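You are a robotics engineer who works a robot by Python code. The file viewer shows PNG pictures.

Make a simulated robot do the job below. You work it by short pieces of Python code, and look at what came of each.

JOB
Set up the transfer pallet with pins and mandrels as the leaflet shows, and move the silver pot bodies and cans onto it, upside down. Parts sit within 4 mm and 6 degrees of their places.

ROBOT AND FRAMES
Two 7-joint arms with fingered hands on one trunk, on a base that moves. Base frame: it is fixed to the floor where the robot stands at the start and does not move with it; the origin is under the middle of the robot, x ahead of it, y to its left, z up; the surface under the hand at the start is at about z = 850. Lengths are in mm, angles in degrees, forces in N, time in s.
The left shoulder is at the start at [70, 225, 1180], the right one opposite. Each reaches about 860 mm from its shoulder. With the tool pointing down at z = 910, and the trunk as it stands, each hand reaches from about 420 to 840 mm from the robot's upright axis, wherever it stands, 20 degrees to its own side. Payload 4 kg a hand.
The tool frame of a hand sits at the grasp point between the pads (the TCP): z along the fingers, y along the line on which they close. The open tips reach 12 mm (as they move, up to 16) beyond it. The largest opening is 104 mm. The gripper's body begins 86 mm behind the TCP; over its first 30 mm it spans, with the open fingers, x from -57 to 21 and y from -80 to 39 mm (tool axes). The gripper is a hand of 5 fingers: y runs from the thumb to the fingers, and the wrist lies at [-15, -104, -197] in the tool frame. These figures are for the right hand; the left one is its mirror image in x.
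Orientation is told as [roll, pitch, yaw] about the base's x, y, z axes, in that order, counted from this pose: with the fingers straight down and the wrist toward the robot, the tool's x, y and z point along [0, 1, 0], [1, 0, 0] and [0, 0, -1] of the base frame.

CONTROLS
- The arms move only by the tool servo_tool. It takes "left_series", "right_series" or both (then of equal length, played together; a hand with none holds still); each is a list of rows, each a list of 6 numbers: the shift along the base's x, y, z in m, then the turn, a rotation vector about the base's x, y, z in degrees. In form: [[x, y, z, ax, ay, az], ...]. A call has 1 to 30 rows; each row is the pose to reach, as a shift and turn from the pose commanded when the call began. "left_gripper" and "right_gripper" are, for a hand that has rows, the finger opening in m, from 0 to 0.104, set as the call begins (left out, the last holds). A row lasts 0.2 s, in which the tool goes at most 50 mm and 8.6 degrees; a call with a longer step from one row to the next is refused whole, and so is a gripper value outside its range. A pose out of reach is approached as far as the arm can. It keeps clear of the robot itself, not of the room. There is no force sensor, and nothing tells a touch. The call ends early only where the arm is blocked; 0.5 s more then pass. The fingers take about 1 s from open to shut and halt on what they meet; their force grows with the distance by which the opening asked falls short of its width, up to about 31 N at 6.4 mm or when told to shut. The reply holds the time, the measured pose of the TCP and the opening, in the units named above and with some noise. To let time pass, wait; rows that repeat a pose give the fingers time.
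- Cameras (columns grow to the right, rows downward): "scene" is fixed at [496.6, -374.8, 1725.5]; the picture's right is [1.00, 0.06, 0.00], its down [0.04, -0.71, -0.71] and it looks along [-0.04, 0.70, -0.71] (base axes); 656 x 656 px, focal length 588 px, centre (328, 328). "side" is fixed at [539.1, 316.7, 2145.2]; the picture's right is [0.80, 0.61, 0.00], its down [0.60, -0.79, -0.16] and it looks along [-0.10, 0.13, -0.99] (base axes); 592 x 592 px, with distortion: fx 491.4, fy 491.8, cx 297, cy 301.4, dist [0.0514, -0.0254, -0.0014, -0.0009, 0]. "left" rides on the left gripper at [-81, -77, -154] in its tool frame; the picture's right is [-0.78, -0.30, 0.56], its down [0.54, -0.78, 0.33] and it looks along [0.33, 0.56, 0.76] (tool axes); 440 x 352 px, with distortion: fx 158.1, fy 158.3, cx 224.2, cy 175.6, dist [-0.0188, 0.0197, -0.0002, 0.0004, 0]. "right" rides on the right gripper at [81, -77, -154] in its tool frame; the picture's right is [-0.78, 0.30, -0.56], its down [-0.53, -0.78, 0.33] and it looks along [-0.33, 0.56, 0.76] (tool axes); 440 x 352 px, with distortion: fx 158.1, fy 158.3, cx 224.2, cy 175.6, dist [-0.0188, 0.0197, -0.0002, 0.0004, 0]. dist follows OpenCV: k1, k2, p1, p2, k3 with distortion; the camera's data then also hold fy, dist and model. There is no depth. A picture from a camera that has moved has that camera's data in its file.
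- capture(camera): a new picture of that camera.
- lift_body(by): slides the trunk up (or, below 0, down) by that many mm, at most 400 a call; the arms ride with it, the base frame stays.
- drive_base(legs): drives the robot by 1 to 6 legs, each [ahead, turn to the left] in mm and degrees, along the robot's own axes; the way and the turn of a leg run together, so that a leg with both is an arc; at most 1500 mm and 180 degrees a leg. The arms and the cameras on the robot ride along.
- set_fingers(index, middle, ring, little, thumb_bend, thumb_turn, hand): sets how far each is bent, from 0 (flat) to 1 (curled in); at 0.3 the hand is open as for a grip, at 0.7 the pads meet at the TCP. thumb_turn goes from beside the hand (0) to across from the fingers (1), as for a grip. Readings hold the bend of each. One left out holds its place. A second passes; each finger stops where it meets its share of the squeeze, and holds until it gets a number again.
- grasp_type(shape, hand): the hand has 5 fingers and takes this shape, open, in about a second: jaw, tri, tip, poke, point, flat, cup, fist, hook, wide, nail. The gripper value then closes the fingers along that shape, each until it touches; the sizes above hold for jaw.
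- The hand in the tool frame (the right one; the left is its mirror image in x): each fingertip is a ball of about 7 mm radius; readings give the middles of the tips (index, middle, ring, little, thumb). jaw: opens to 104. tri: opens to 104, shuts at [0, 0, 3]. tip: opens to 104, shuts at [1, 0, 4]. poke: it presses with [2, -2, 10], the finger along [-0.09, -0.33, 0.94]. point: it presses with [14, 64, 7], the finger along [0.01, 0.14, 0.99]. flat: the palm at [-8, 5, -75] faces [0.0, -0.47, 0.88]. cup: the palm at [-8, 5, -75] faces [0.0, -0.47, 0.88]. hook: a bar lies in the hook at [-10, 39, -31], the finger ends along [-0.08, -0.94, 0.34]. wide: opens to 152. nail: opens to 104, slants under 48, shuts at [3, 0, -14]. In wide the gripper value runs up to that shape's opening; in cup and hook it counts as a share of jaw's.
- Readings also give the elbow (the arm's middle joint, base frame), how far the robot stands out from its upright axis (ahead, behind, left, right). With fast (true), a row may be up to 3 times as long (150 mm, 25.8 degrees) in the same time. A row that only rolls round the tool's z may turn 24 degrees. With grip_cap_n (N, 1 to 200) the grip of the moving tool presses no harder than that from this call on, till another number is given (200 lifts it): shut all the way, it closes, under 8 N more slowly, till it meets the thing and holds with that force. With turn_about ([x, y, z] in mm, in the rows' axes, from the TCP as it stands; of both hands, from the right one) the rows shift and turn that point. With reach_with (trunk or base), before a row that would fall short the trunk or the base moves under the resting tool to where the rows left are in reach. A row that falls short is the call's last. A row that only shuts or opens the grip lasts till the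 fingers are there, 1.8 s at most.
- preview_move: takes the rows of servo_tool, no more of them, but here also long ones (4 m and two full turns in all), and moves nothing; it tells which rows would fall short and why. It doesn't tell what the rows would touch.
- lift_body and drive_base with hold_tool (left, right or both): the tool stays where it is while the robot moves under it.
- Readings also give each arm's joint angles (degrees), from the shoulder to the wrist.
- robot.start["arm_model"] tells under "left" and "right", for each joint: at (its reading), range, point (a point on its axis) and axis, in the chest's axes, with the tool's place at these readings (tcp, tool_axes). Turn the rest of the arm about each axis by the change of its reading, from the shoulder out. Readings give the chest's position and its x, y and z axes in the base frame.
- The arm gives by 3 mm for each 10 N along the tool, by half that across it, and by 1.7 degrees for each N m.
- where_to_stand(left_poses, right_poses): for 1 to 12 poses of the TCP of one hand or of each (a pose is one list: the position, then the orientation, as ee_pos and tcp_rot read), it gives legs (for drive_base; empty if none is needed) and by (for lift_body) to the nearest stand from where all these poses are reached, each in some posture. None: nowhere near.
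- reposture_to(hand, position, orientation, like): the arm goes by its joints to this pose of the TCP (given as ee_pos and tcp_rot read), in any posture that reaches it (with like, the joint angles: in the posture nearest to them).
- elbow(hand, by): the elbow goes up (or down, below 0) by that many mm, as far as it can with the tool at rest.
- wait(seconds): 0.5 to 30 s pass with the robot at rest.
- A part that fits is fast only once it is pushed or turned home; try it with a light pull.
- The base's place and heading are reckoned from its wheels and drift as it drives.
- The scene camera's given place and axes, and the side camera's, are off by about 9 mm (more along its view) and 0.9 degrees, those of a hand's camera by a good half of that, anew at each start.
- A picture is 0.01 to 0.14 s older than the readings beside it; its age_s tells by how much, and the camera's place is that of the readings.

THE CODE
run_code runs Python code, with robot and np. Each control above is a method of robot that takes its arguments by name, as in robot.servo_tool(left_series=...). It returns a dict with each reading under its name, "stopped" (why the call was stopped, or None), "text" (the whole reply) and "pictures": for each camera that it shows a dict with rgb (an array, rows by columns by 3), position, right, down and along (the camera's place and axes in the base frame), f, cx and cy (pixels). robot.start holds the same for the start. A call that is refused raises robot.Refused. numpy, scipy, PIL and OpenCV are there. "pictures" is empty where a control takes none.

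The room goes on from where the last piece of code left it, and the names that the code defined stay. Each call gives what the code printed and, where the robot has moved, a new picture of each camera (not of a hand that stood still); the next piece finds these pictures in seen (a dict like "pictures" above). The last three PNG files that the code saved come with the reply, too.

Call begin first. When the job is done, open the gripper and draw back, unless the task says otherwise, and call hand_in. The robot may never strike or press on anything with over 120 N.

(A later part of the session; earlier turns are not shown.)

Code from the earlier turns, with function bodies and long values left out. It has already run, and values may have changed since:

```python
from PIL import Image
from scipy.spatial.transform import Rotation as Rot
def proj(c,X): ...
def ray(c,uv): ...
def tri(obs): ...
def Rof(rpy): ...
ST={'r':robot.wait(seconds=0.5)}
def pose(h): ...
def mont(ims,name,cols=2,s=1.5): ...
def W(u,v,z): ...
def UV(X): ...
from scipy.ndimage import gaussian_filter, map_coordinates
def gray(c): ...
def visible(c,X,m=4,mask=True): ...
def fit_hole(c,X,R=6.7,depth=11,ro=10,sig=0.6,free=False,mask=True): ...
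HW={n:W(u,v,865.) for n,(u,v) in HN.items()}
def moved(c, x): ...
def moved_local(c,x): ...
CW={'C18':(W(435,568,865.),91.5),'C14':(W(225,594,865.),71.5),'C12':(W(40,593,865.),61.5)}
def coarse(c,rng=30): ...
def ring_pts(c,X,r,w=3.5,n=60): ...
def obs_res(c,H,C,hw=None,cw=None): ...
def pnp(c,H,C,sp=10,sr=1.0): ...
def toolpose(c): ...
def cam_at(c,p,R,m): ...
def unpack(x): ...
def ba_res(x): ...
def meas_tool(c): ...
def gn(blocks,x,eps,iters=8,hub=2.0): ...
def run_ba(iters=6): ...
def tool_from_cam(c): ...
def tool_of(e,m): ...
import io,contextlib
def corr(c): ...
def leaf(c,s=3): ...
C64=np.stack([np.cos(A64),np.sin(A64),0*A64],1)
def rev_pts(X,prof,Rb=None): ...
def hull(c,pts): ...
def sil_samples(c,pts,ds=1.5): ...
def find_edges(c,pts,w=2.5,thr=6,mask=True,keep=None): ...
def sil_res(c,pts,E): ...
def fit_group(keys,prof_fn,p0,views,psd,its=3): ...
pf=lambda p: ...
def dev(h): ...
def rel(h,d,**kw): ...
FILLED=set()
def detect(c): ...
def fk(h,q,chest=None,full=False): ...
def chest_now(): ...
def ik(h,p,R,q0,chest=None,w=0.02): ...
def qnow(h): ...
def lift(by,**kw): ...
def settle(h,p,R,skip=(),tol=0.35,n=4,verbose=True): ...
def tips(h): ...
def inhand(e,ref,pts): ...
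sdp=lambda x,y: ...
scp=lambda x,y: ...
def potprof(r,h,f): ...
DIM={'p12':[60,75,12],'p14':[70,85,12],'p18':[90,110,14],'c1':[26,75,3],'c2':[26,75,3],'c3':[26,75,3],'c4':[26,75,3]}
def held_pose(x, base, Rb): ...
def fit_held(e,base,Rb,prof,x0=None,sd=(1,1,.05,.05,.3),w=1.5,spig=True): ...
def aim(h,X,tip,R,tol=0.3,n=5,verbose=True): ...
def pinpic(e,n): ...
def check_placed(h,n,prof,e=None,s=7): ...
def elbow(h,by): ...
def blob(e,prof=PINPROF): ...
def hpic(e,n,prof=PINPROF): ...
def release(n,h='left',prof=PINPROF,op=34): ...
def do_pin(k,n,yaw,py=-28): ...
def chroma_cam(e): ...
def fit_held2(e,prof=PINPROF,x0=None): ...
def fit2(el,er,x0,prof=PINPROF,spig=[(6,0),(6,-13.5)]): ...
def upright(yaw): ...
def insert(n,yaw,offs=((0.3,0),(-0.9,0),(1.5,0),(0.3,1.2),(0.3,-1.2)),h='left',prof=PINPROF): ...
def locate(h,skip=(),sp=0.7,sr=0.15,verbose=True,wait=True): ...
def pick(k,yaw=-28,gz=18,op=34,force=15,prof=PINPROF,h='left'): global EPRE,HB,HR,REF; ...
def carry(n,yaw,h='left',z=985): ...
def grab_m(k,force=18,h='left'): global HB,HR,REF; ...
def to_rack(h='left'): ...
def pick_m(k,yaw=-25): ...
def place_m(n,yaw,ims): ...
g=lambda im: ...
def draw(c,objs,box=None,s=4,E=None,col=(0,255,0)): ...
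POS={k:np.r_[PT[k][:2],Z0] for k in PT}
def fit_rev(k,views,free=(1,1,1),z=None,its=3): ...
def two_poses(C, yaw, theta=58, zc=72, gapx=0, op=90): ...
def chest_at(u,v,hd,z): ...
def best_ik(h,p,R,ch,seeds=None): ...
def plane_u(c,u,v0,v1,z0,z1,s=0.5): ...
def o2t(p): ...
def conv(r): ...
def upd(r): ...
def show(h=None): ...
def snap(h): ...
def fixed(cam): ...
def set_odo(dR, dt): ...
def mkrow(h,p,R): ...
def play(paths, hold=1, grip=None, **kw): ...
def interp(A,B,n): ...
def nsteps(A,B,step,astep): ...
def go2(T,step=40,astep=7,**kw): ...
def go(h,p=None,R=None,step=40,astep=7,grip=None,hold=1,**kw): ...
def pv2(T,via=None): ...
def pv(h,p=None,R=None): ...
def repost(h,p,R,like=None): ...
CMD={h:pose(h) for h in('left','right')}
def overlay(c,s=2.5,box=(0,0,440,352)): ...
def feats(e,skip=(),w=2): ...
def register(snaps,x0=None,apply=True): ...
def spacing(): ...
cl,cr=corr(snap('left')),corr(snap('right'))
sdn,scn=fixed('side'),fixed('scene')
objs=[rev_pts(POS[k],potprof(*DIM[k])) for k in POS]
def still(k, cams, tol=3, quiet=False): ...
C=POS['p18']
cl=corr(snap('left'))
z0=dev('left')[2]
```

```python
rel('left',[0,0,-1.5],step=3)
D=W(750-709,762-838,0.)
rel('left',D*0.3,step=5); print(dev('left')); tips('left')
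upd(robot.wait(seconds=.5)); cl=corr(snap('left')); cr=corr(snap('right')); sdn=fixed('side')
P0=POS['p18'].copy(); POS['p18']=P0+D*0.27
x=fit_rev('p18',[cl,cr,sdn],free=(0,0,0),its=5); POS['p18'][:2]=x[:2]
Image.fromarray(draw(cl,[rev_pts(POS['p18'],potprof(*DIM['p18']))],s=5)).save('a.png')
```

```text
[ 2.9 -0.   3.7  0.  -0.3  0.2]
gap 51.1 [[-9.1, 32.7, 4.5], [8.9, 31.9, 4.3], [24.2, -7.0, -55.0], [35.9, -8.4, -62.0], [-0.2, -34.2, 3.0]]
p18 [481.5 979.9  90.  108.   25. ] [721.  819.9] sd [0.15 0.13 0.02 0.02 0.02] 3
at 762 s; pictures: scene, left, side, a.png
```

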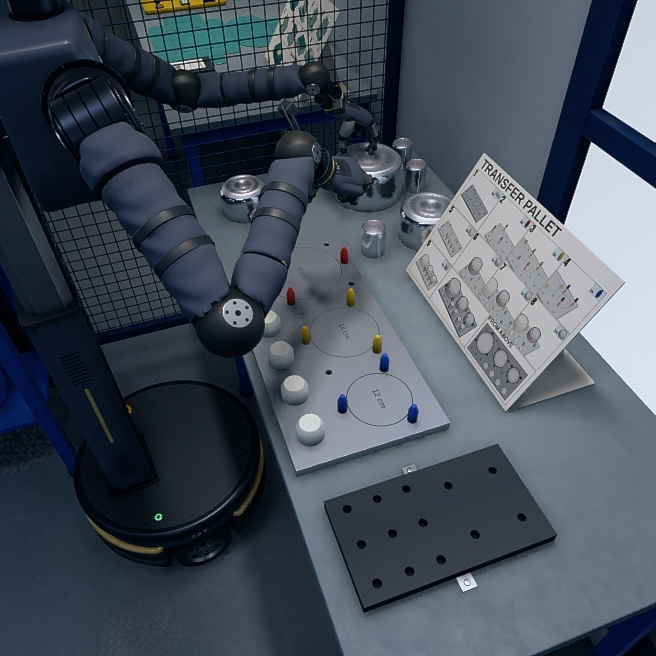

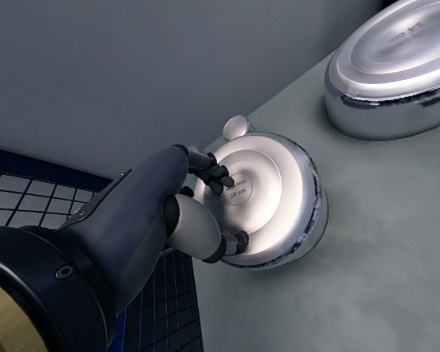

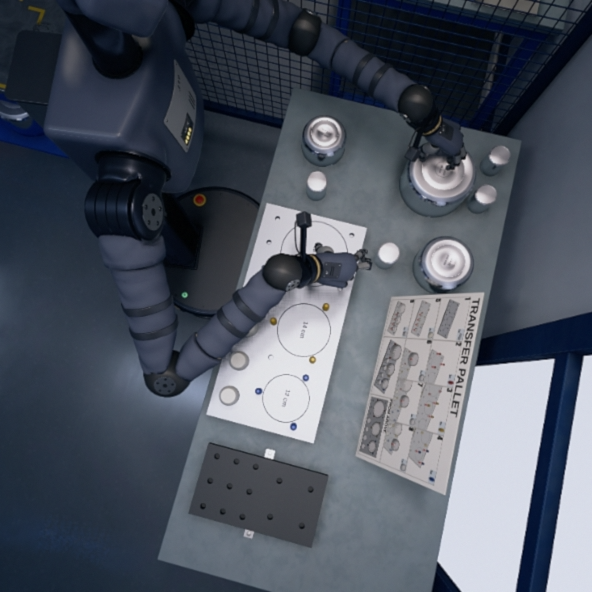

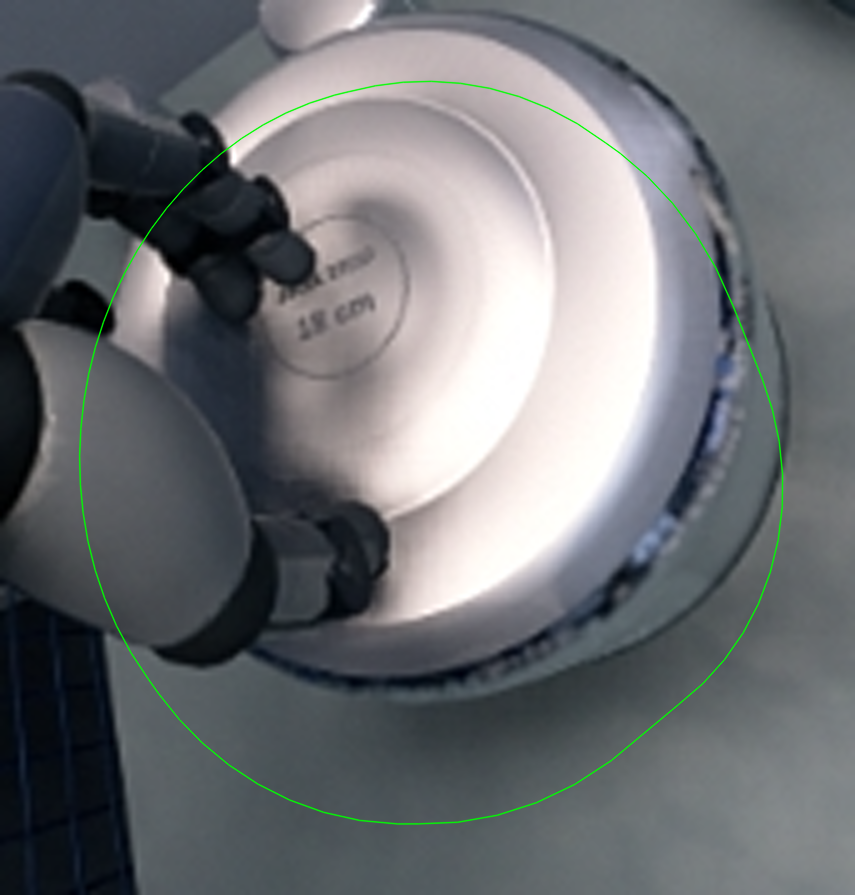

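```python
POS['p18']=P0.copy()
rel('left',[0,0,12],step=4); rel('left',[0,0,80])
def hand_model(h,op=90):
    y=op/2+7; k=(op-90)/2
    ch=[[(8.8,y,4,7.5),(9.5,y+5,-14,8.5),(10,61+k*.6,-33,10),(12,35,-80,12)],[(-8.8,y,4,7.5),(-9,y+5,-14,8.5),(-9.5,61+k*.6,-33,10),(-10,35,-80,12)],
        [(-28,33,-82,11),(-27,24,-40,10),(-26,2,-40,9),(-25,-7,-55,7.5)],[(-46,28,-85,11),(-43,20,-50,10),(-39,0,-48,9),(-36,-8,-62,7.5)],
        [(0,-y,3,8),(0,-y-6,-25,11),(3,-55-k*.5,-55,17),(3,-45,-95,21)],[(-42,20,-92,16),(-38,-50,-125,20)],[(5,20,-92,16),(0,-50,-125,20)],[(-15,-50,-130,42),(-15,-104,-197,52)]]
    out=[]
    for c in ch:
        c=np.array(c,float)
        for a,b in zip(c[:-1],c[1:]): out+=[a+(b-a)*t for t in np.linspace(0,1,6)]
    out=np.array(out)
    if h=='left': out[:,0]*=-1
    return out
def dist_rev(Q,X,r,hh,f):
    a=np.linalg.norm(Q[:,:2]-X[:2],axis=1)-(r-f); b=Q[:,2]-X[2]-(hh-f)
    return np.where((a>0)&(b>0),np.hypot(a,b),np.maximum(a,b))-f
def obstacles(skip=()):
    ob={k:(POS[k],*DIM[k]) for k in POS if k not in skip}
    for n in FILLED:
        if n in HW: ob[n]=(HW[n],25,32.5,8) if n[0]=='M' else (HW[n],9,40,6)
    return ob
def clearance(h,p,R,op=90,skip=(),top=3,M=None):
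    M=hand_model(h,op) if M is None else M; Q=M[:,:3]@R.T+p
    d={k:(dist_rev(Q,*o)-M[:,3]).min() for k,o in obstacles(skip).items()}
    return [(k,round(float(v))) for k,v in sorted(d.items(),key=lambda t:t[1])[:top]]
ch=chest_now(); ch=(ch[0]+[0,0,-50],ch[1])
for th in(58,48,40):
    for yaw in(5,15,25,35):
        T=two_poses(POS['p18'],yaw,theta=th,zc=73,gapx=12)
        print(th,yaw,[(h,clearance(h,*T[h],skip=['p18'],top=2),[int(q[3]) for m,q in best_ik(h,*T[h],ch,seeds=[[30,20,-20,70,70,-50,20]])]) for h in T])
    T=two_poses(CW['C18'][0],25,theta=th,zc=73,gapx=0); print('  place',[(h,clearance(h,*T[h],skip=['p18'],top=2)) for h in T])
```

```text
58 5 [('right', [('c2', 8), ('p14', 16)], [82]), ('left', [('c4', 14), ('c3', 74)], [])]
58 15 [('right', [('p14', -2), ('c2', 9)], [75]), ('left', [('c4', 37), ('c3', 92)], [])]
58 25 [('right', [('p14', -21), ('c2', 14)], [64]), ('left', [('c4', 58), ('c3', 109)], [35])]
58 35 [('right', [('p14', -25), ('c2', 27)], [47]), ('left', [('c4', 77), ('c3', 125)], [58])]
  place [('right', [('R3', 21), ('Y1', 31)]), ('left', [('c1', 10), ('R2', 22)])]
48 5 [('right', [('p14', 19), ('c2', 25)], [83]), ('left', [('c4', 17), ('c3', 74)], [])]
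48 15 [('right', [('p14', 9), ('c2', 30)], [77]), ('left', [('c4', 38), ('c3', 92)], [])]
48 25 [('right', [('p14', -8), ('c2', 36)], [67]), ('left', [('c4', 58), ('c3', 109)], [46])]
48 35 [('right', [('p14', -13), ('c2', 46)], [53]), ('left', [('c4', 77), ('c3', 124)], [65])]
  place [('right', [('R3', 22), ('Y1', 35)]), ('left', [('c1', 19), ('R2', 22)])]
40 5 [('right', [('p14', 23), ('c2', 40)], [82]), ('left', [('c4', 18), ('c3', 74)], [])]
40 15 [('right', [('p14', 17), ('c2', 46)], [77]), ('left', [('c4', 39), ('c3', 92)], [26])]
40 25 [('right', [('p14', 1), ('c2', 53)], [69]), ('left', [('c4', 58), ('c3', 109)], [53])]
40 35 [('right', [('p14', -4), ('c3', 48)], [56]), ('left', [('c4', 77), ('c3', 124)], [69])]
  place [('right', [('R3', 22), ('Y1', 36)]), ('left', [('R2', 23), ('c1', 27)])]
at 764 s; pictures: scene, left, side
```

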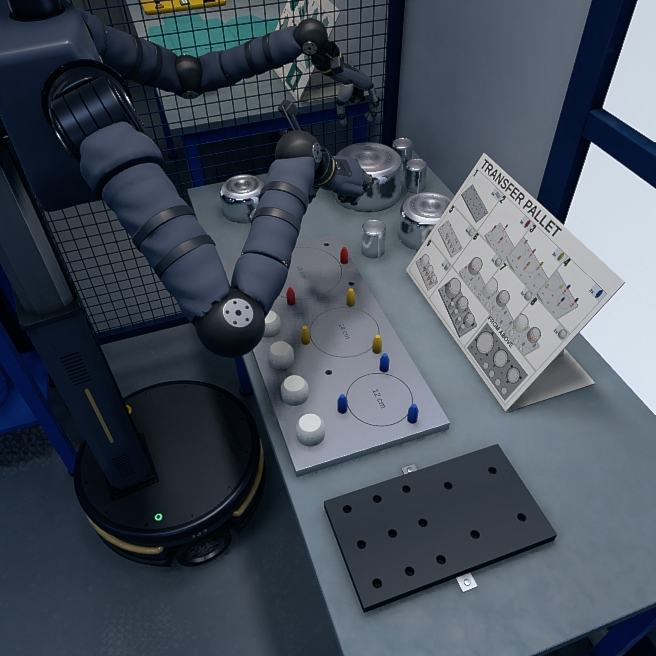

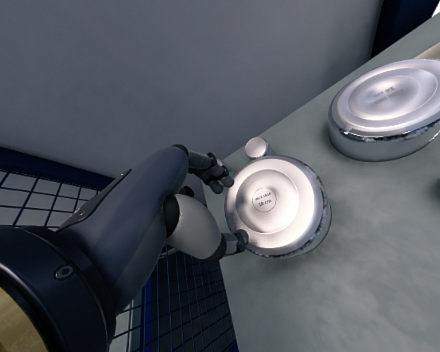

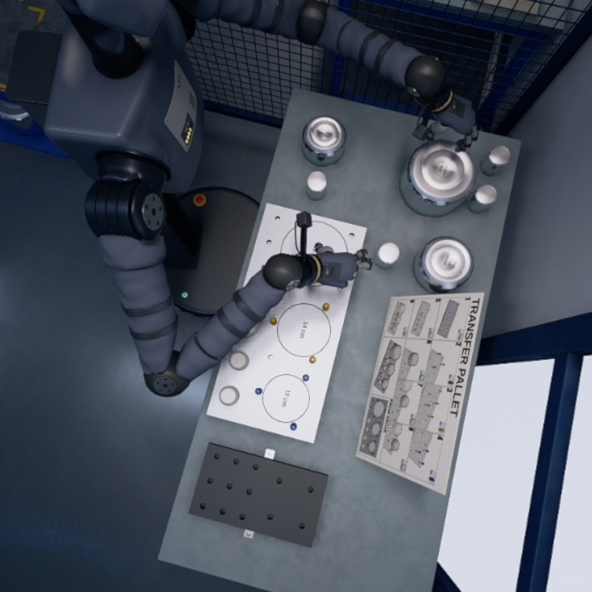

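```python
TH2=41; YP=14; YQ=22; ZC=73
def TP(C,yaw,g): return two_poses(C,yaw,theta=TH2,zc=ZC,gapx=g)
go2({'left':(W(800,760,1160.),Rof([-30,0,20])),'right':(W(480,700,1160.),Rof([35,0,15]))},grip=90)
lift(-90); show()
print(pv2(TP(POS['p18'],YP,12))[:300])
go2(TP(POS['p18']+[0,0,75],YP,12),step=25); show()
upd(robot.wait(seconds=.5)); cl,cr=corr(snap('left')),corr(snap('right')); sdn=fixed('side')
x=fit_rev('p18',[cl,cr,sdn],free=(0,0,0),its=4)
o=rev_pts(POS['p18'],potprof(*DIM['p18']))
mont([draw(cl,[o],box=(170,110,400,330),s=2.8),draw(cr,[o],box=(50,110,280,330),s=2.8)],'a.png',2,1)
```

```text
left uvz [ 798.8  760.9 1070.8] [-30.1  -0.1  20.2] gap 91.3 q [ 49.  32. -20.  87.  63. -81.  22.] elb uvz [ 946.  397. 1070.]
right uvz [ 480.4  700.9 1068.7] [35.3  0.2 15. ] gap 92.0 q [ 39.  36. -31. 126.  37. -86.  78.] elb uvz [ 145.  468. 1037.]
every row is in reach
left fingertips at the last pose, as now bent (base frame): [[529.0, 1077.0, 925.0], [525.0, 1090.0, 913.0], [453.0, 1120.0, 947.0], [448.0, 1132.0, 945.0], [427.0, 1052.0, 920.0]]
right fingertips at the last pose, as now bent (base frame): [[571.0, 894.0, 925.0], [575.0, 881.
left uvz [807.6 853.2 998. ] [-41.1   0.   17.9] gap 91.3 q [ 59.  20. -18.  44.  71. -71.  -4.] elb uvz [ 892.  457. 1099.]
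right uvz [610.8 822.8 998.5] [40.9 -0.3  9.8] gap 92.0 q [ 45.  13. -42.  90.  19. -66.  80.] elb uvz [ 277.  505. 1023.]
p18 [503.4 973.6  88.4 108.   25. ] [706.8 837.6] sd [0.08 0.12 0.07 0.02 0.02] 3
at 770 s; pictures: scene, right, left, side, a.png
```

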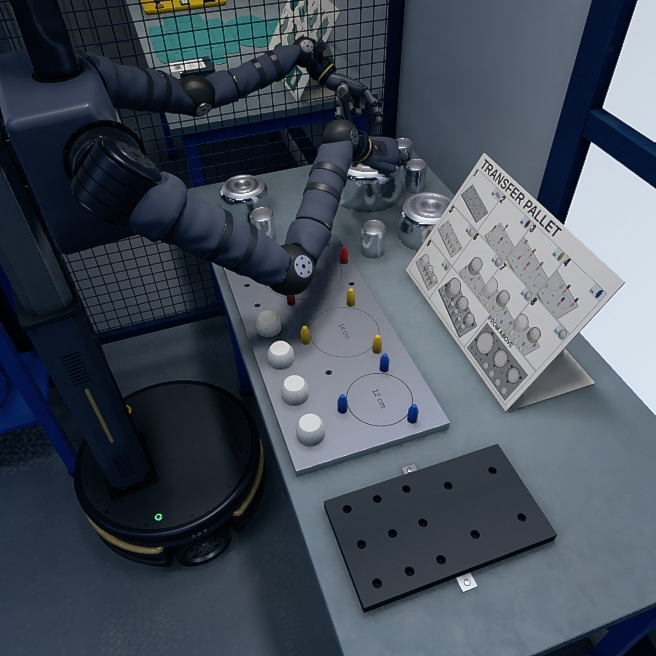

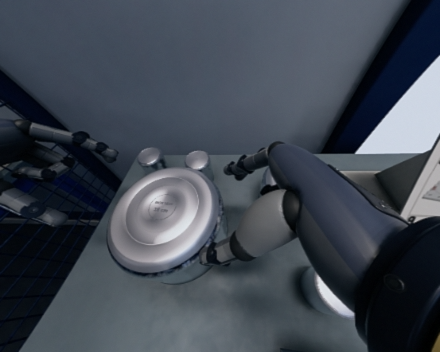

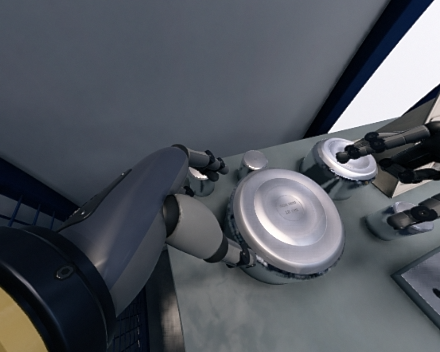

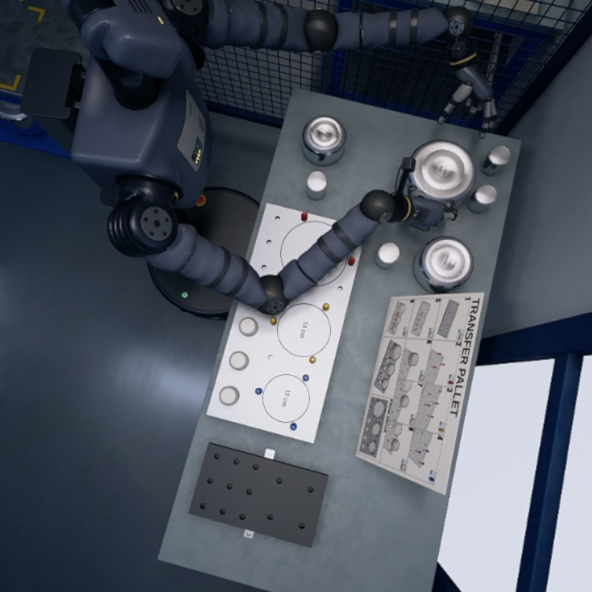

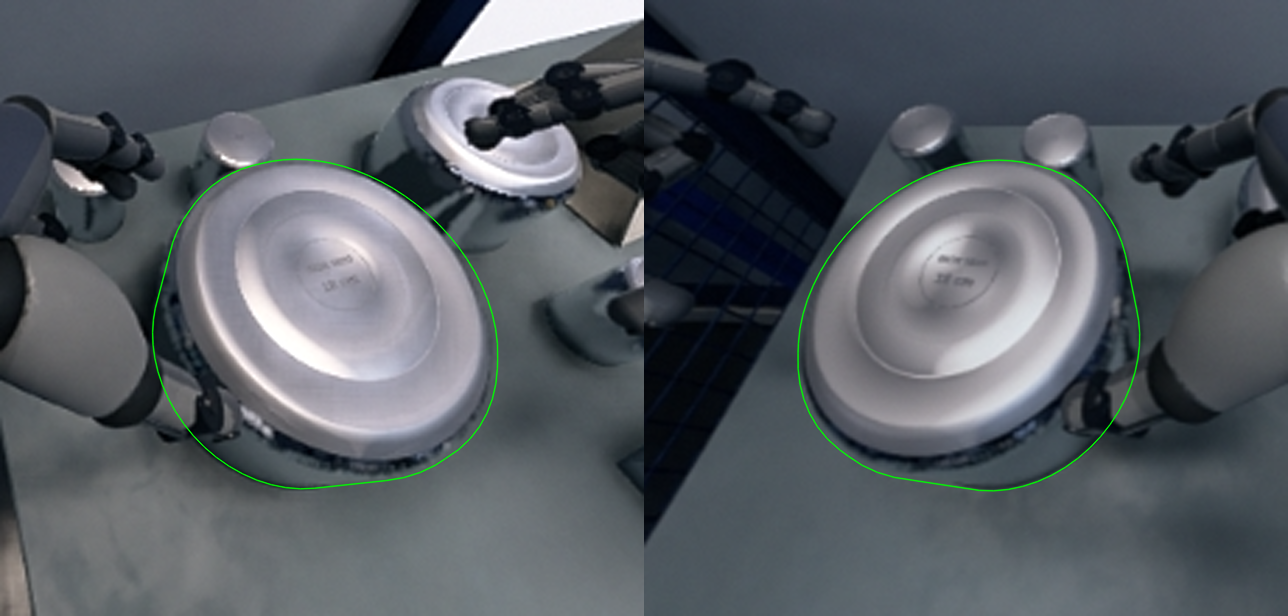

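```python
DIM['p18']=[90,106,26]
elbow('right',40)
POS['p18'][:2]=(POS['p18'][:2]+x[:2])/2
for dz in (55,40,27,14,0):
    go2(TP(POS['p18']+[0,0,dz],YP,12),step=10); a,b=dev('left'),dev('right'); print(dz,a,b)
    if max(np.abs(a[3:]).max(),np.abs(b[3:]).max())>0.9 or max(a[2],b[2])>6: print('contact?'); break
show()
upd(robot.wait(seconds=.5)); cl,cr=corr(snap('left')),corr(snap('right'))
o=rev_pts(POS['p18'],potprof(*DIM['p18']))
mont([draw(cl,[o],box=(170,90,420,330),s=2.6),draw(cr,[o],box=(30,90,280,330),s=2.6)],'a.png',2,1)
```

```text
55 [ 1.2 -0.1 -2.6 -0.1 -0.  -0.3] [ 0.2 -1.9  0.7 -0.2 -0.4  0. ]
40 [ 1.5  0.9 -2.  -0.1 -0.  -0.3] [-2.3  0.5  0.1 -0.2 -0.4  0. ]
27 [ 0.2  1.2 -0.4 -0.1 -0.  -0.3] [-2.2 -1.2 -0.9 -0.2 -0.4  0. ]
14 [ 1.7  0.1 -1.3 -0.2 -0.1 -0.3] [-1.6 -0.5  0.1 -0.2 -0.4  0. ]
0 [ 1.9 -0.9  1.3  0.   0.  -0.3] [-0.8 -0.1  0.7 -0.2 -0.4  0. ]
left uvz [804.5 853.5 924.6] [-41.    0.   17.9] gap 91.3 q [ 58.  17. -16.  32.  72. -65. -16.] elb uvz [ 873.  464. 1088.]
right uvz [610.1 821.9 924. ] [40.7 -0.4  9.8] gap 92.0 q [ 46.  19. -56.  84.  18. -53.  92.] elb uvz [ 245.  508. 1033.]
at 776 s; pictures: scene, right, left, side, a.png
```

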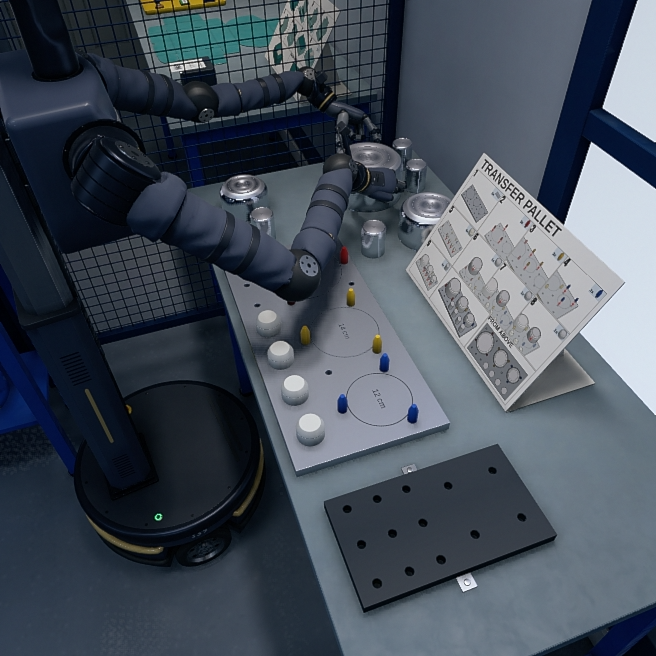

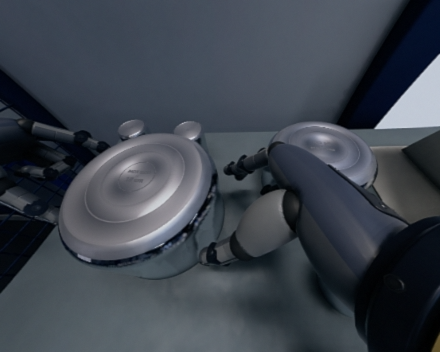

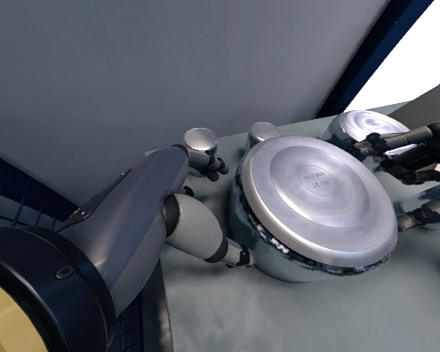

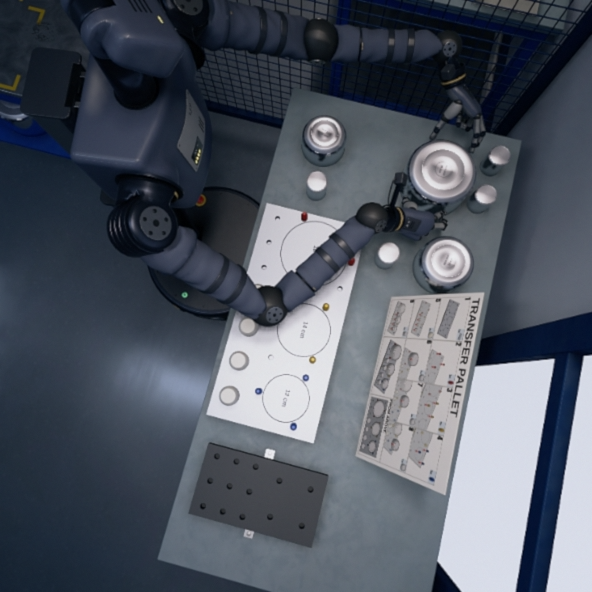

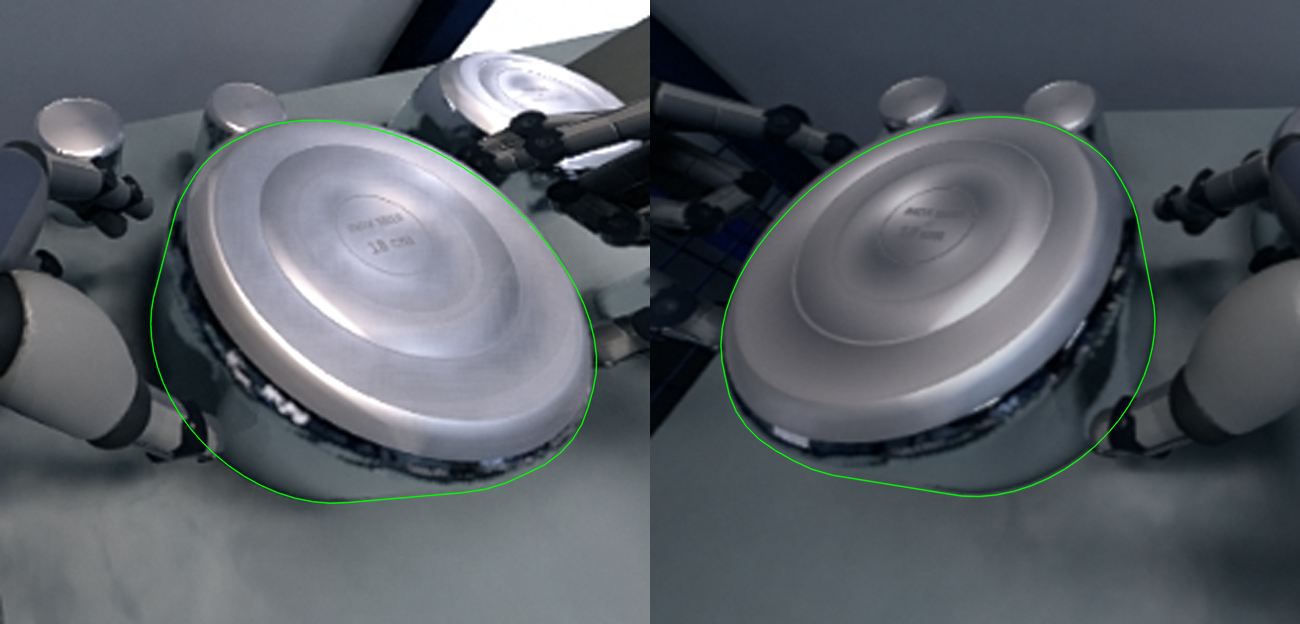

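```python
def sq():
    a,b=dev('left'),dev('right'); print('spread',round(spacing(),1),a,b)
    for h in('left','right'):
        t=ST['r'][h+'_fingertips']; print('   ',h,t[0],t[1],t[4])
for g_ in(3,-2,-6,-9):
    go2(TP(POS['p18'],YP,g_),step=3); print(g_); sq()
upd(robot.wait(seconds=.5)); cl,cr=corr(snap('left')),corr(snap('right'))
mont([draw(cl,[o],box=(170,90,420,330),s=2.6),draw(cr,[o],box=(30,90,280,330),s=2.6)],'a.png',2,1)
```

```text
3
spread -0.7 [ 2.4  0.1 -0.5  0.   0.  -0.3] [ 0.8  0.5 -0.  -0.2 -0.4  0. ]
    left [-9.5, 51.9, 4.1] [8.7, 51.8, 3.9] [0.4, -53.1, 2.9]
    right [7.6, 49.7, 5.7] [-9.1, 52.2, 4.0] [0.4, -53.2, 3.1]
-2
spread 1.5 [ 0.2  1.  -0.8  0.   0.  -0.2] [-0.5 -0.7  1.3 -0.2 -0.4  0. ]
    left [-7.9, 52.8, 3.3] [8.7, 51.8, 3.9] [0.7, -52.9, 3.1]
    right [8.7, 53.1, 3.2] [-9.1, 52.2, 4.0] [0.4, -53.2, 3.1]
-6
spread 6.0 [ 0.8  4.3 -2.  -0.1 -0.   0.1] [ 0.5 -1.9  0.5 -0.3 -0.4 -0.3]
    left [-7.9, 53.0, 3.7] [8.7, 51.8, 3.9] [0.9, -54.3, 2.7]
    right [8.2, 53.1, 4.5] [-9.1, 52.2, 4.0] [-1.7, -53.8, 3.5]
-9
spread 9.2 [-0.8  4.6 -0.6  0.1  0.   0.1] [ 0.7 -4.5  0.2 -0.3 -0.5 -0.4]
    left [-7.0, 52.9, 4.2] [9.1, 49.3, 3.3] [2.1, -52.3, 2.8]
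    right [8.3, 53.5, 3.9] [-9.8, 49.1, 4.0] [-2.0, -52.5, 3.1]
at 781 s; pictures: scene, right, left, side, a.png
```

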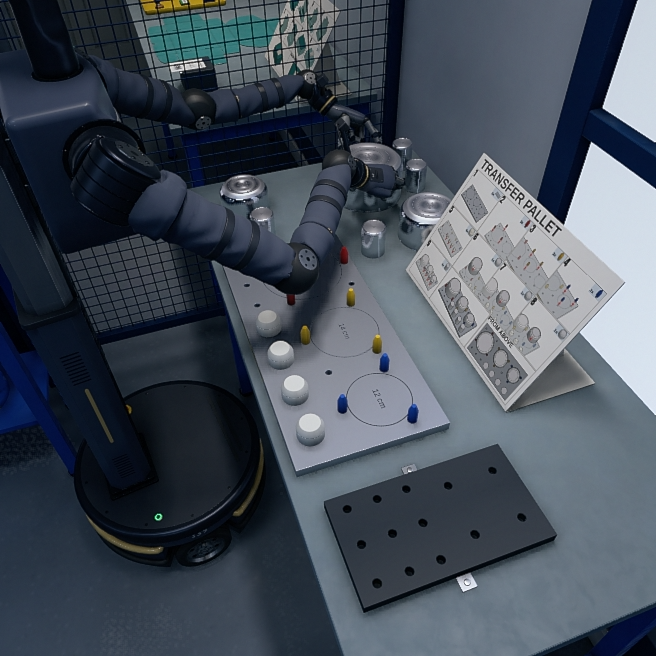

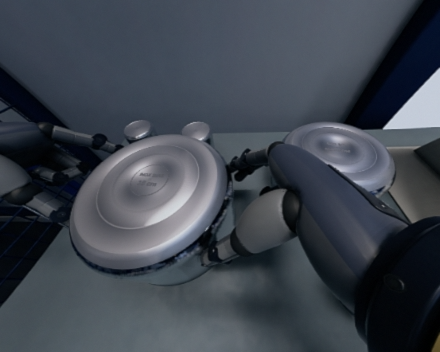

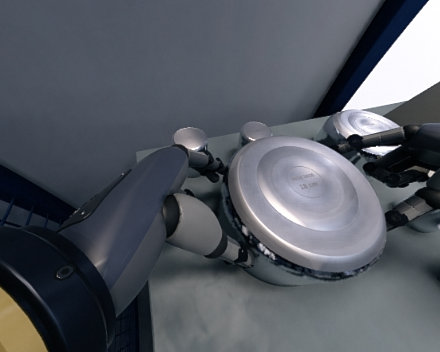

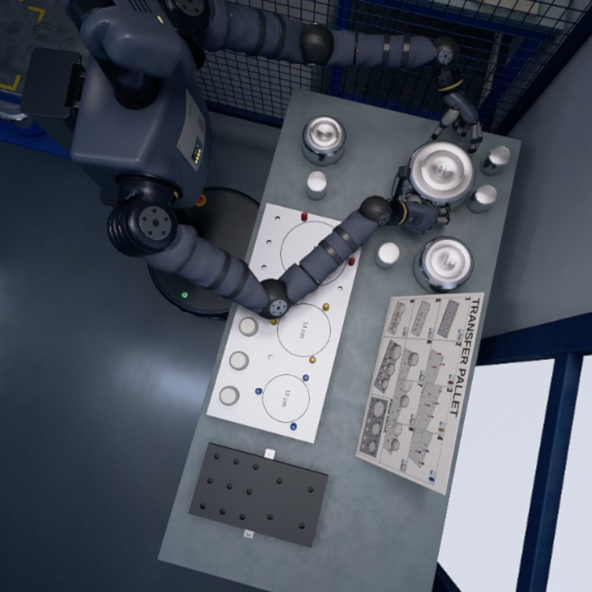

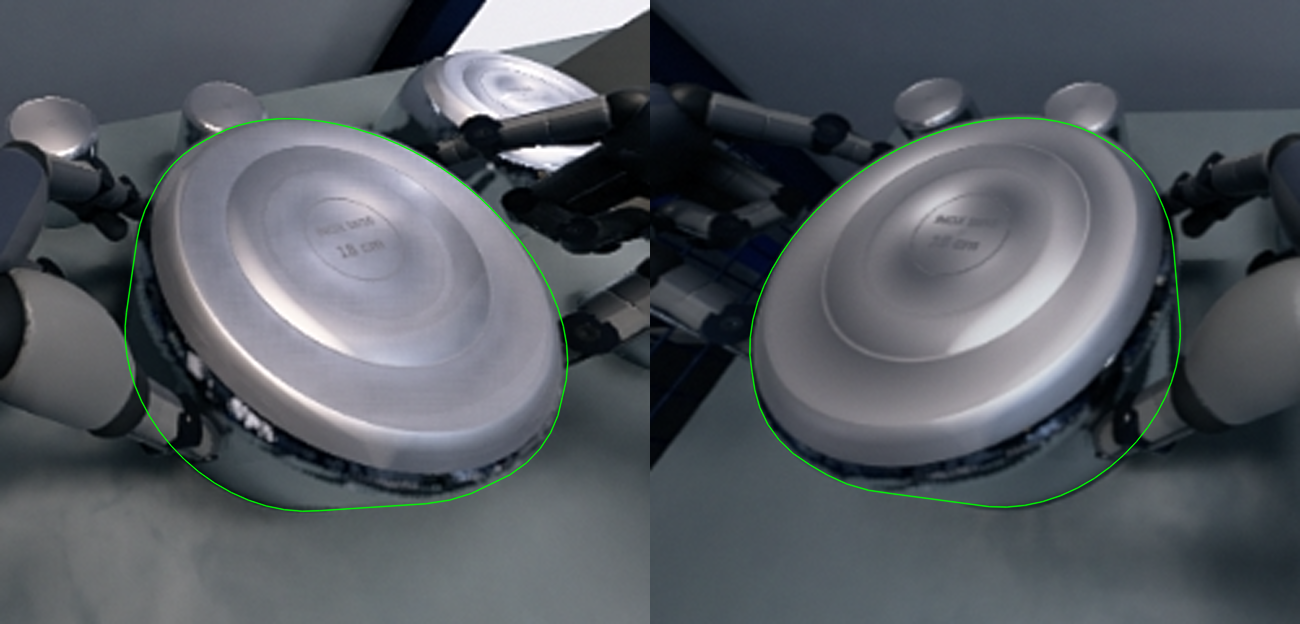

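```python
def fit_pose(prof,X0,cams,tilt0=(0,0),sd=(5,5,5,.05,.05),its=4,w0=3,extra=(),verbose=True,thr=8):
    x=np.zeros(5); x[3:]=tilt0; xr=x.copy()
    obj=lambda x: rev_pts(X0+x[:3],prof,Rot.from_rotvec([x[3],x[4],0]).as_matrix())
    for it in range(its):
        Es=[(c,find_edges(c,obj(x),w=w0 if it<2 else 1.5,thr=thr)) for c in cams]; Es=[(c,E) for c,E in Es if len(E)>10]
        f=lambda x:np.concatenate([(x-xr)/np.array(sd)]+[sil_res(c,obj(x),E)/0.5 for c,E in Es])
        with contextlib.redirect_stdout(io.StringIO()): x,s_=gn([(f,list(range(5)))],x,np.array([1e-2]*3+[1e-4]*2),5,hub=0.7)
    inl=[round(float((np.abs(sil_res(c,obj(x),E))<0.8).mean()),2) for c,E in Es]
    if verbose: print('fit uvz',UV(X0+x[:3]).round(1),'vs guess',UV(x[:3]).round(1),'tilt',np.degrees(x[3:]).round(1),'sd',s_[:3].round(1),'inl',inl)
    return X0+x[:3],x[3:],obj(x)
def both(): 
    upd(robot.wait(seconds=.5)); return corr(snap('left')),corr(snap('right'))
def pic2(cl,cr,objs,name='a.png'): mont([draw(cl,objs,box=(170,90,420,330),s=2.6),draw(cr,objs,box=(30,90,280,330),s=2.6)],name,2,1)
PR18=potprof(*DIM['p18'])
X,tl,o=fit_pose(PR18,POS['p18'],[cl,cr]); FIT0=(X-POS['p18'],tl)
mid=lambda: (pose('left')[0]+pose('right')[0])/2
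OFF=POS['p18']-mid(); print(OFF)
GX=-9.5
go2(TP(POS['p18']+[0,0,12],YP,GX),step=3); sq()
cl,cr=both(); X,tl,o=fit_pose(PR18,mid()+OFF,[cl,cr]); pic2(cl,cr,[o])
```

```text
fit uvz [708.1 839.4 850.8] vs guess [ 0.2  1.6 -0. ] tilt [ 1.2 -0.2] sd [0.1 0.1 0.1] inl [0.7, 0.73]
[  0.16895411   0.56676073 -72.4686828 ]
dev right [ 1.1 -3.4 -5.7 -0.7 -0.2 -0.4]
spread 7.0 [ 0.6  3.7 -3.   0.   0.3 -0.2] [ 1.1 -3.4 -5.7 -0.7 -0.2 -0.4]
    left [-7.4, 54.3, 3.1] [9.7, 48.9, 3.8] [3.9, -51.8, 4.2]
    right [7.1, 54.0, 2.8] [-8.5, 49.1, 4.4] [-3.3, -53.3, 3.2]
fit uvz [708.9 837.6 857.2] vs guess [ 1.2 -0.9 -2.1] tilt [0.  2.8] sd [0.1 0.2 0.1] inl [0.73, 0.73]
at 783 s; pictures: scene, right, left, side, a.png
```

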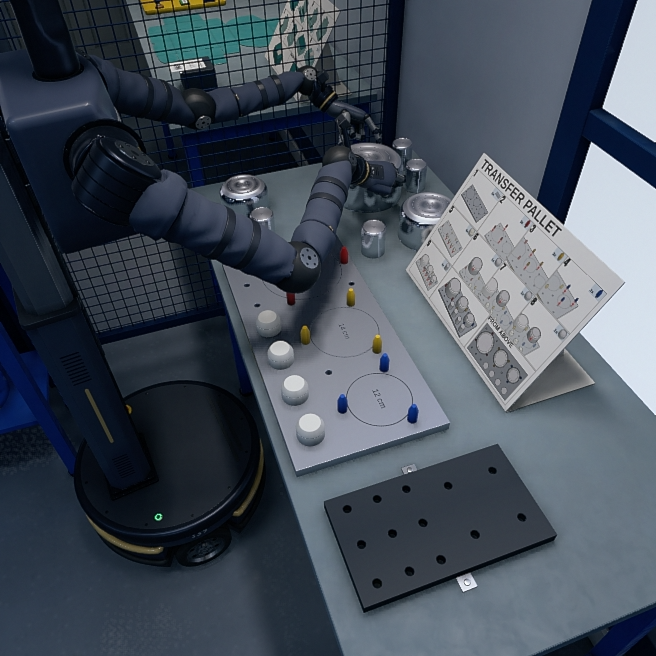

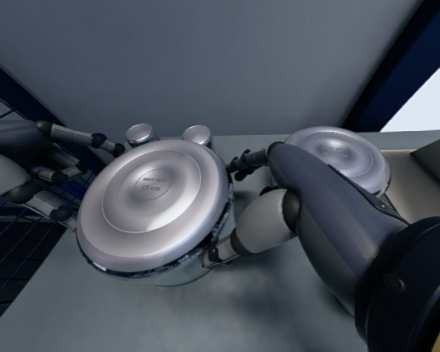

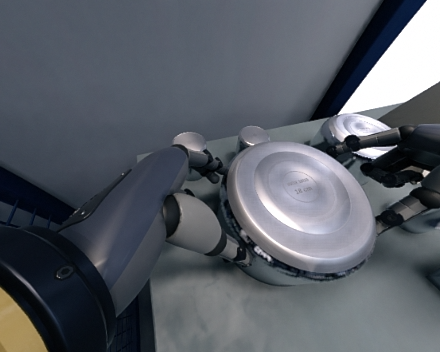

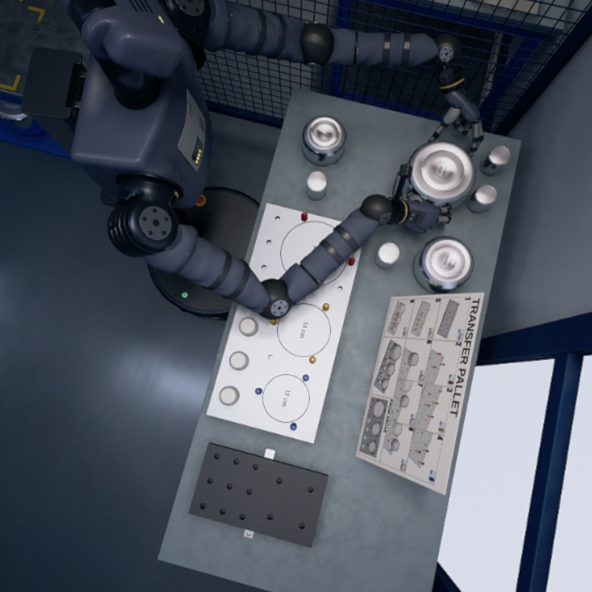

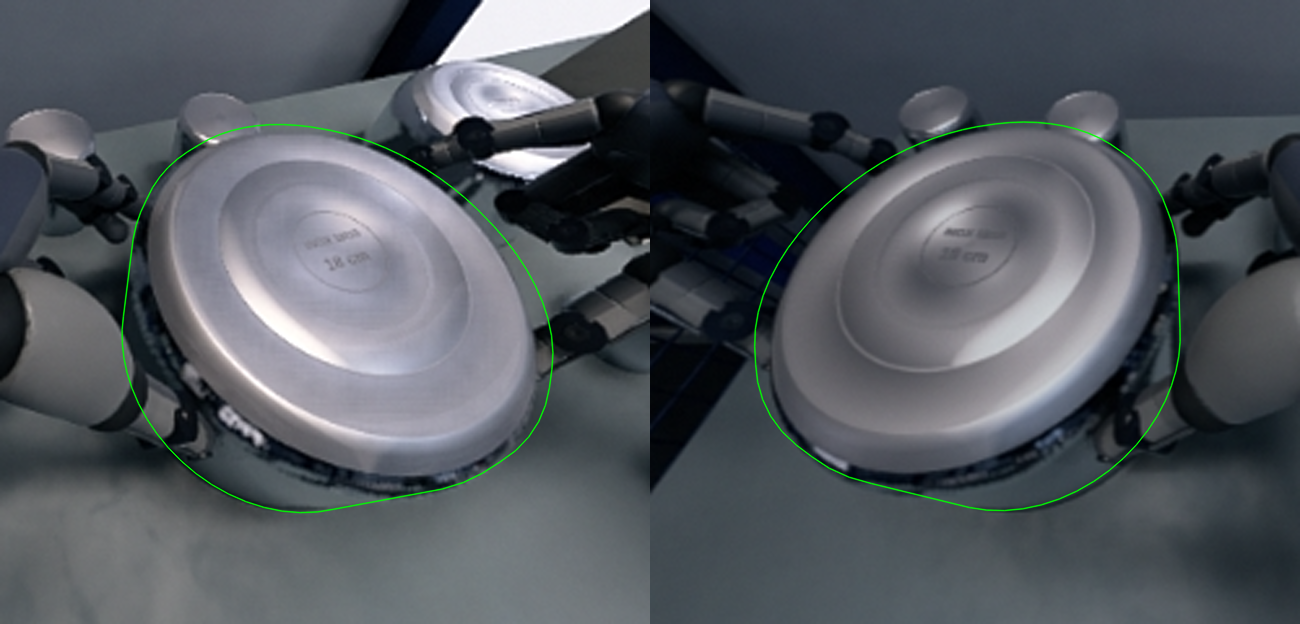

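```python
def ring_edges(c,X,Rb,r,w=2.0,n=72,thr=5):
    a=np.linspace(0,2*np.pi,n,endpoint=False); e=np.c_[np.cos(a),np.sin(a),0*a]@Rb.T; t=np.c_[-np.sin(a),np.cos(a),0*a]@Rb.T
    Pm=X+e*r; p=proj(c,Pm); tt=proj(c,Pm+t)-p; tt/=np.linalg.norm(tt,axis=1,keepdims=True); nn=np.c_[-tt[:,1],tt[:,0]]
    ok=visible(c,Pm,5); s=np.arange(-w-1,w+1.01,.25); out=[]
    for p_,n_,t_ in zip(p[ok],nn[ok],tt[ok]):
        G=p_+s[:,None,None]*n_+np.arange(-1.5,1.6,.75)[None,:,None]*t_
        pr=map_coordinates(gray(c),[G[...,1],G[...,0]],order=1,mode='nearest').mean(1)
        g1=np.abs(pr[4:]-pr[:-4]); g1=gaussian_filter(g1,2.0)[2:-2]; k=g1.argmax()
        if g1[k]>thr and 0<k<len(g1)-1: out.append(p_+n_*s[4+k])
    return np.array(out).reshape(-1,2)
def ring_res(c,X,Rb,r,E):
    d=ray(c,E); nz=Rb[:,2]; t=((X-c['position'])@nz)/(d@nz); Q=c['position']+d*t[:,None]-X
    e=Q/np.linalg.norm(Q,axis=1,keepdims=True); Pm=X+e*r; p=proj(c,Pm); tt=proj(c,Pm+np.cross(nz,e))-p; tt/=np.linalg.norm(tt,axis=1,keepdims=True)
    return (E-p)[:,0]*-tt[:,1]+(E-p)[:,1]*tt[:,0]
X,e_=tri([(cl,np.array([343,251])/2.6+[170,90]-.3),(cr,np.array([968-650,248])/2.6+[30,90]-.3)]); print(UV(X),e_)
def fit_ring(cams,X,r,free_r=False,ws=(5,3,2)):
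    x=np.r_[X,0,0,r]; RB=lambda x:Rot.from_rotvec([x[3],x[4],0]).as_matrix(); x0=x.copy()
    for w in ws:
        Es=[ring_edges(c,x[:3],RB(x),x[5],w=w) for c in cams]
        f=lambda x:np.concatenate([(x-x0)/[10,10,10,.1,.1,5 if free_r else .01]]+[ring_res(c,x[:3],RB(x),x[5],E)/0.5 for c,E in zip(cams,Es) if len(E)])
        with contextlib.redirect_stdout(io.StringIO()): x,s_=gn([(f,list(range(6)))],x,np.array([1e-2]*3+[1e-4]*2+[1e-2]),6,hub=w/2)
    print('ring uvz',UV(x[:3]).round(1),'tilt',np.degrees(x[3:5]).round(1),'r',x[5].round(1),'n',[len(E) for E in Es],'rms',np.sqrt(np.mean(f(x)**2)).round(2))
    return x[:3],RB(x),x[5]
Xr,Rr,rr=fit_ring([cl,cr],X,50,True)
pic2(cl,cr,[Xr+(C64*rr)@Rr.T,rev_pts(Xr-Rr[:,2]*106,PR18,Rr)])
```

```text
[707.29524136 837.91006062 954.06358726] [array([0.1, 0.3]), array([ 0.1, -0.3])]
ring uvz [707.1 840.  954. ] tilt [ 0.8 -0.1] r 54.4 n [64, 70] rms 0.94
at 783 s; pictures: a.png
```

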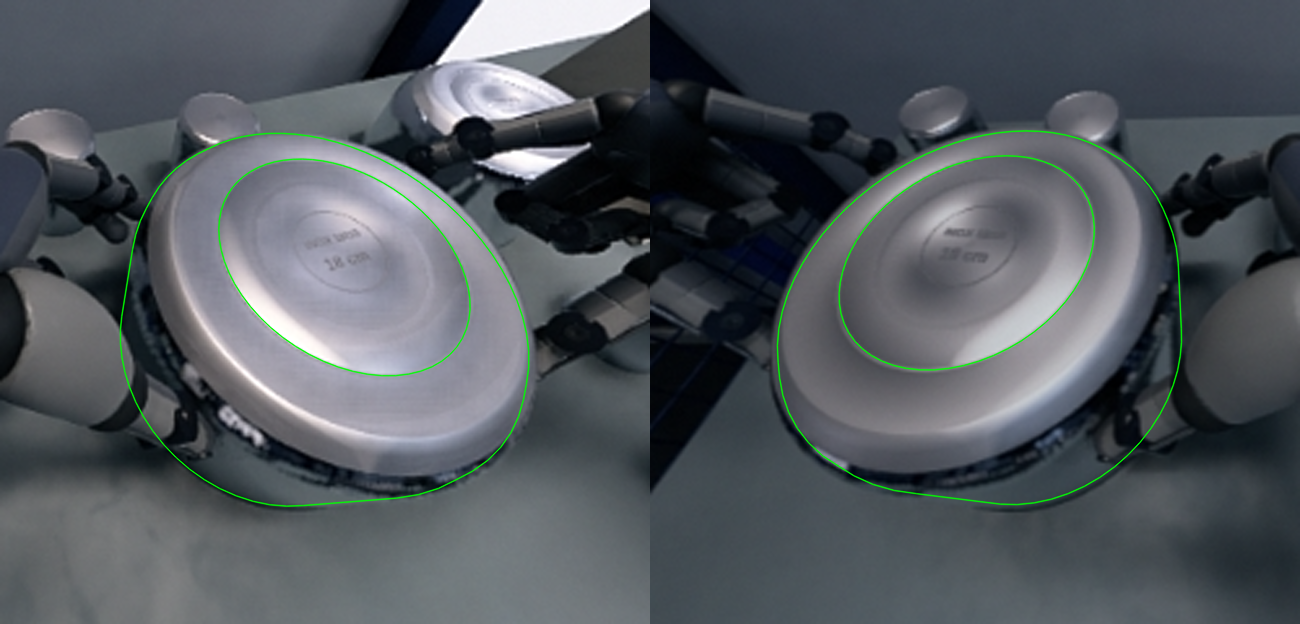

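```python
def sample(n=4):
    A=[];F=[]
    for i in range(n):
        go2({h:(CMD[h][0]+[0,0,0.4*(-1)**i],CMD[h][1]) for h in CMD},hold=2)
        A.append(np.r_[dev('left'),dev('right'),spacing()]); F.append([np.array(ST['r'][h+'_fingertips'])[[0,1,4]] for h in('left','right')])
    A=np.array(A); print('dev L',A[:,:6].mean(0).round(1),'R',A[:,6:12].mean(0).round(1),'spread',A[:,12].mean().round(1),'z samples',A[:,2],A[:,8]); print(np.mean(F,0).round(1).tolist())
sample()
cl,cr=both(); Xr,Rr,_=fit_ring([cl,cr],Xr,54.4)
go2(TP(POS['p18']+[0,0,3],YP,GX),step=3); sample()
cl,cr=both(); Xr,Rr,_=fit_ring([cl,cr],Xr,54.4)
go2(TP(POS['p18']+[0,0,3],YP,6),step=3); sample()
cl,cr=both(); Xr,Rr,_=fit_ring([cl,cr],Xr,54.4)
```

```text
dev right [ 0.9 -4.6 -4.6 -0.5 -0.2 -0.3]
dev L [ 0.6  3.8 -3.   0.   0.2 -0.1] R [ 1.  -3.7 -3.2 -0.5 -0.2 -0.4] spread 7.3 z samples [-3.2 -2.9 -3.2 -2.6] [-4.6 -2.5 -2.9 -2.7]
[[[-6.4, 53.7, 3.2], [9.7, 48.9, 3.8], [4.4, -51.1, 3.7]], [[6.8, 54.0, 3.7], [-9.4, 48.9, 4.0], [-2.8, -53.1, 3.1]]]
ring uvz [707.  840.4 953.9] tilt [ 0.7 -0. ] r 54.4 n [61, 70] rms 0.83
dev L [-0.1  3.2  1.1  0.1 -0.2 -0.2] R [ 0.4 -4.   1.2 -0.1 -0.5 -0.6] spread 7.1 z samples [2.6 0.7 0.3 0.7] [2.1 1.5 0.3 0.9]
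[[[-6.4, 54.7, 3.2], [9.7, 48.9, 3.8], [3.7, -51.0, 3.6]], [[7.6, 54.9, 3.8], [-9.0, 49.4, 4.2], [-2.0, -54.2, 2.8]]]
ring uvz [706.9 840.4 954.3] tilt [0.6 0.3] r 54.4 n [61, 70] rms 0.98
dev L [ 1.   0.6 -1.4 -0.1  0.  -0.3] R [-0.3 -1.   0.5 -0.1 -0.2 -0.3] spread 1.2 z samples [-1.3 -2.2 -1.1 -0.9] [-0.   0.1  0.5  1.4]
[[[-9.0, 52.3, 4.5], [9.3, 51.7, 3.5], [-0.2, -53.2, 3.8]], [[9.2, 52.0, 3.8], [-9.2, 51.9, 4.2], [-0.9, -51.8, 4.0]]]
ring uvz [706.7 841.  954.4] tilt [ 0.6 -0. ] r 54.4 n [64, 72] rms 0.83
at 799 s; pictures: scene, right, left, side
```

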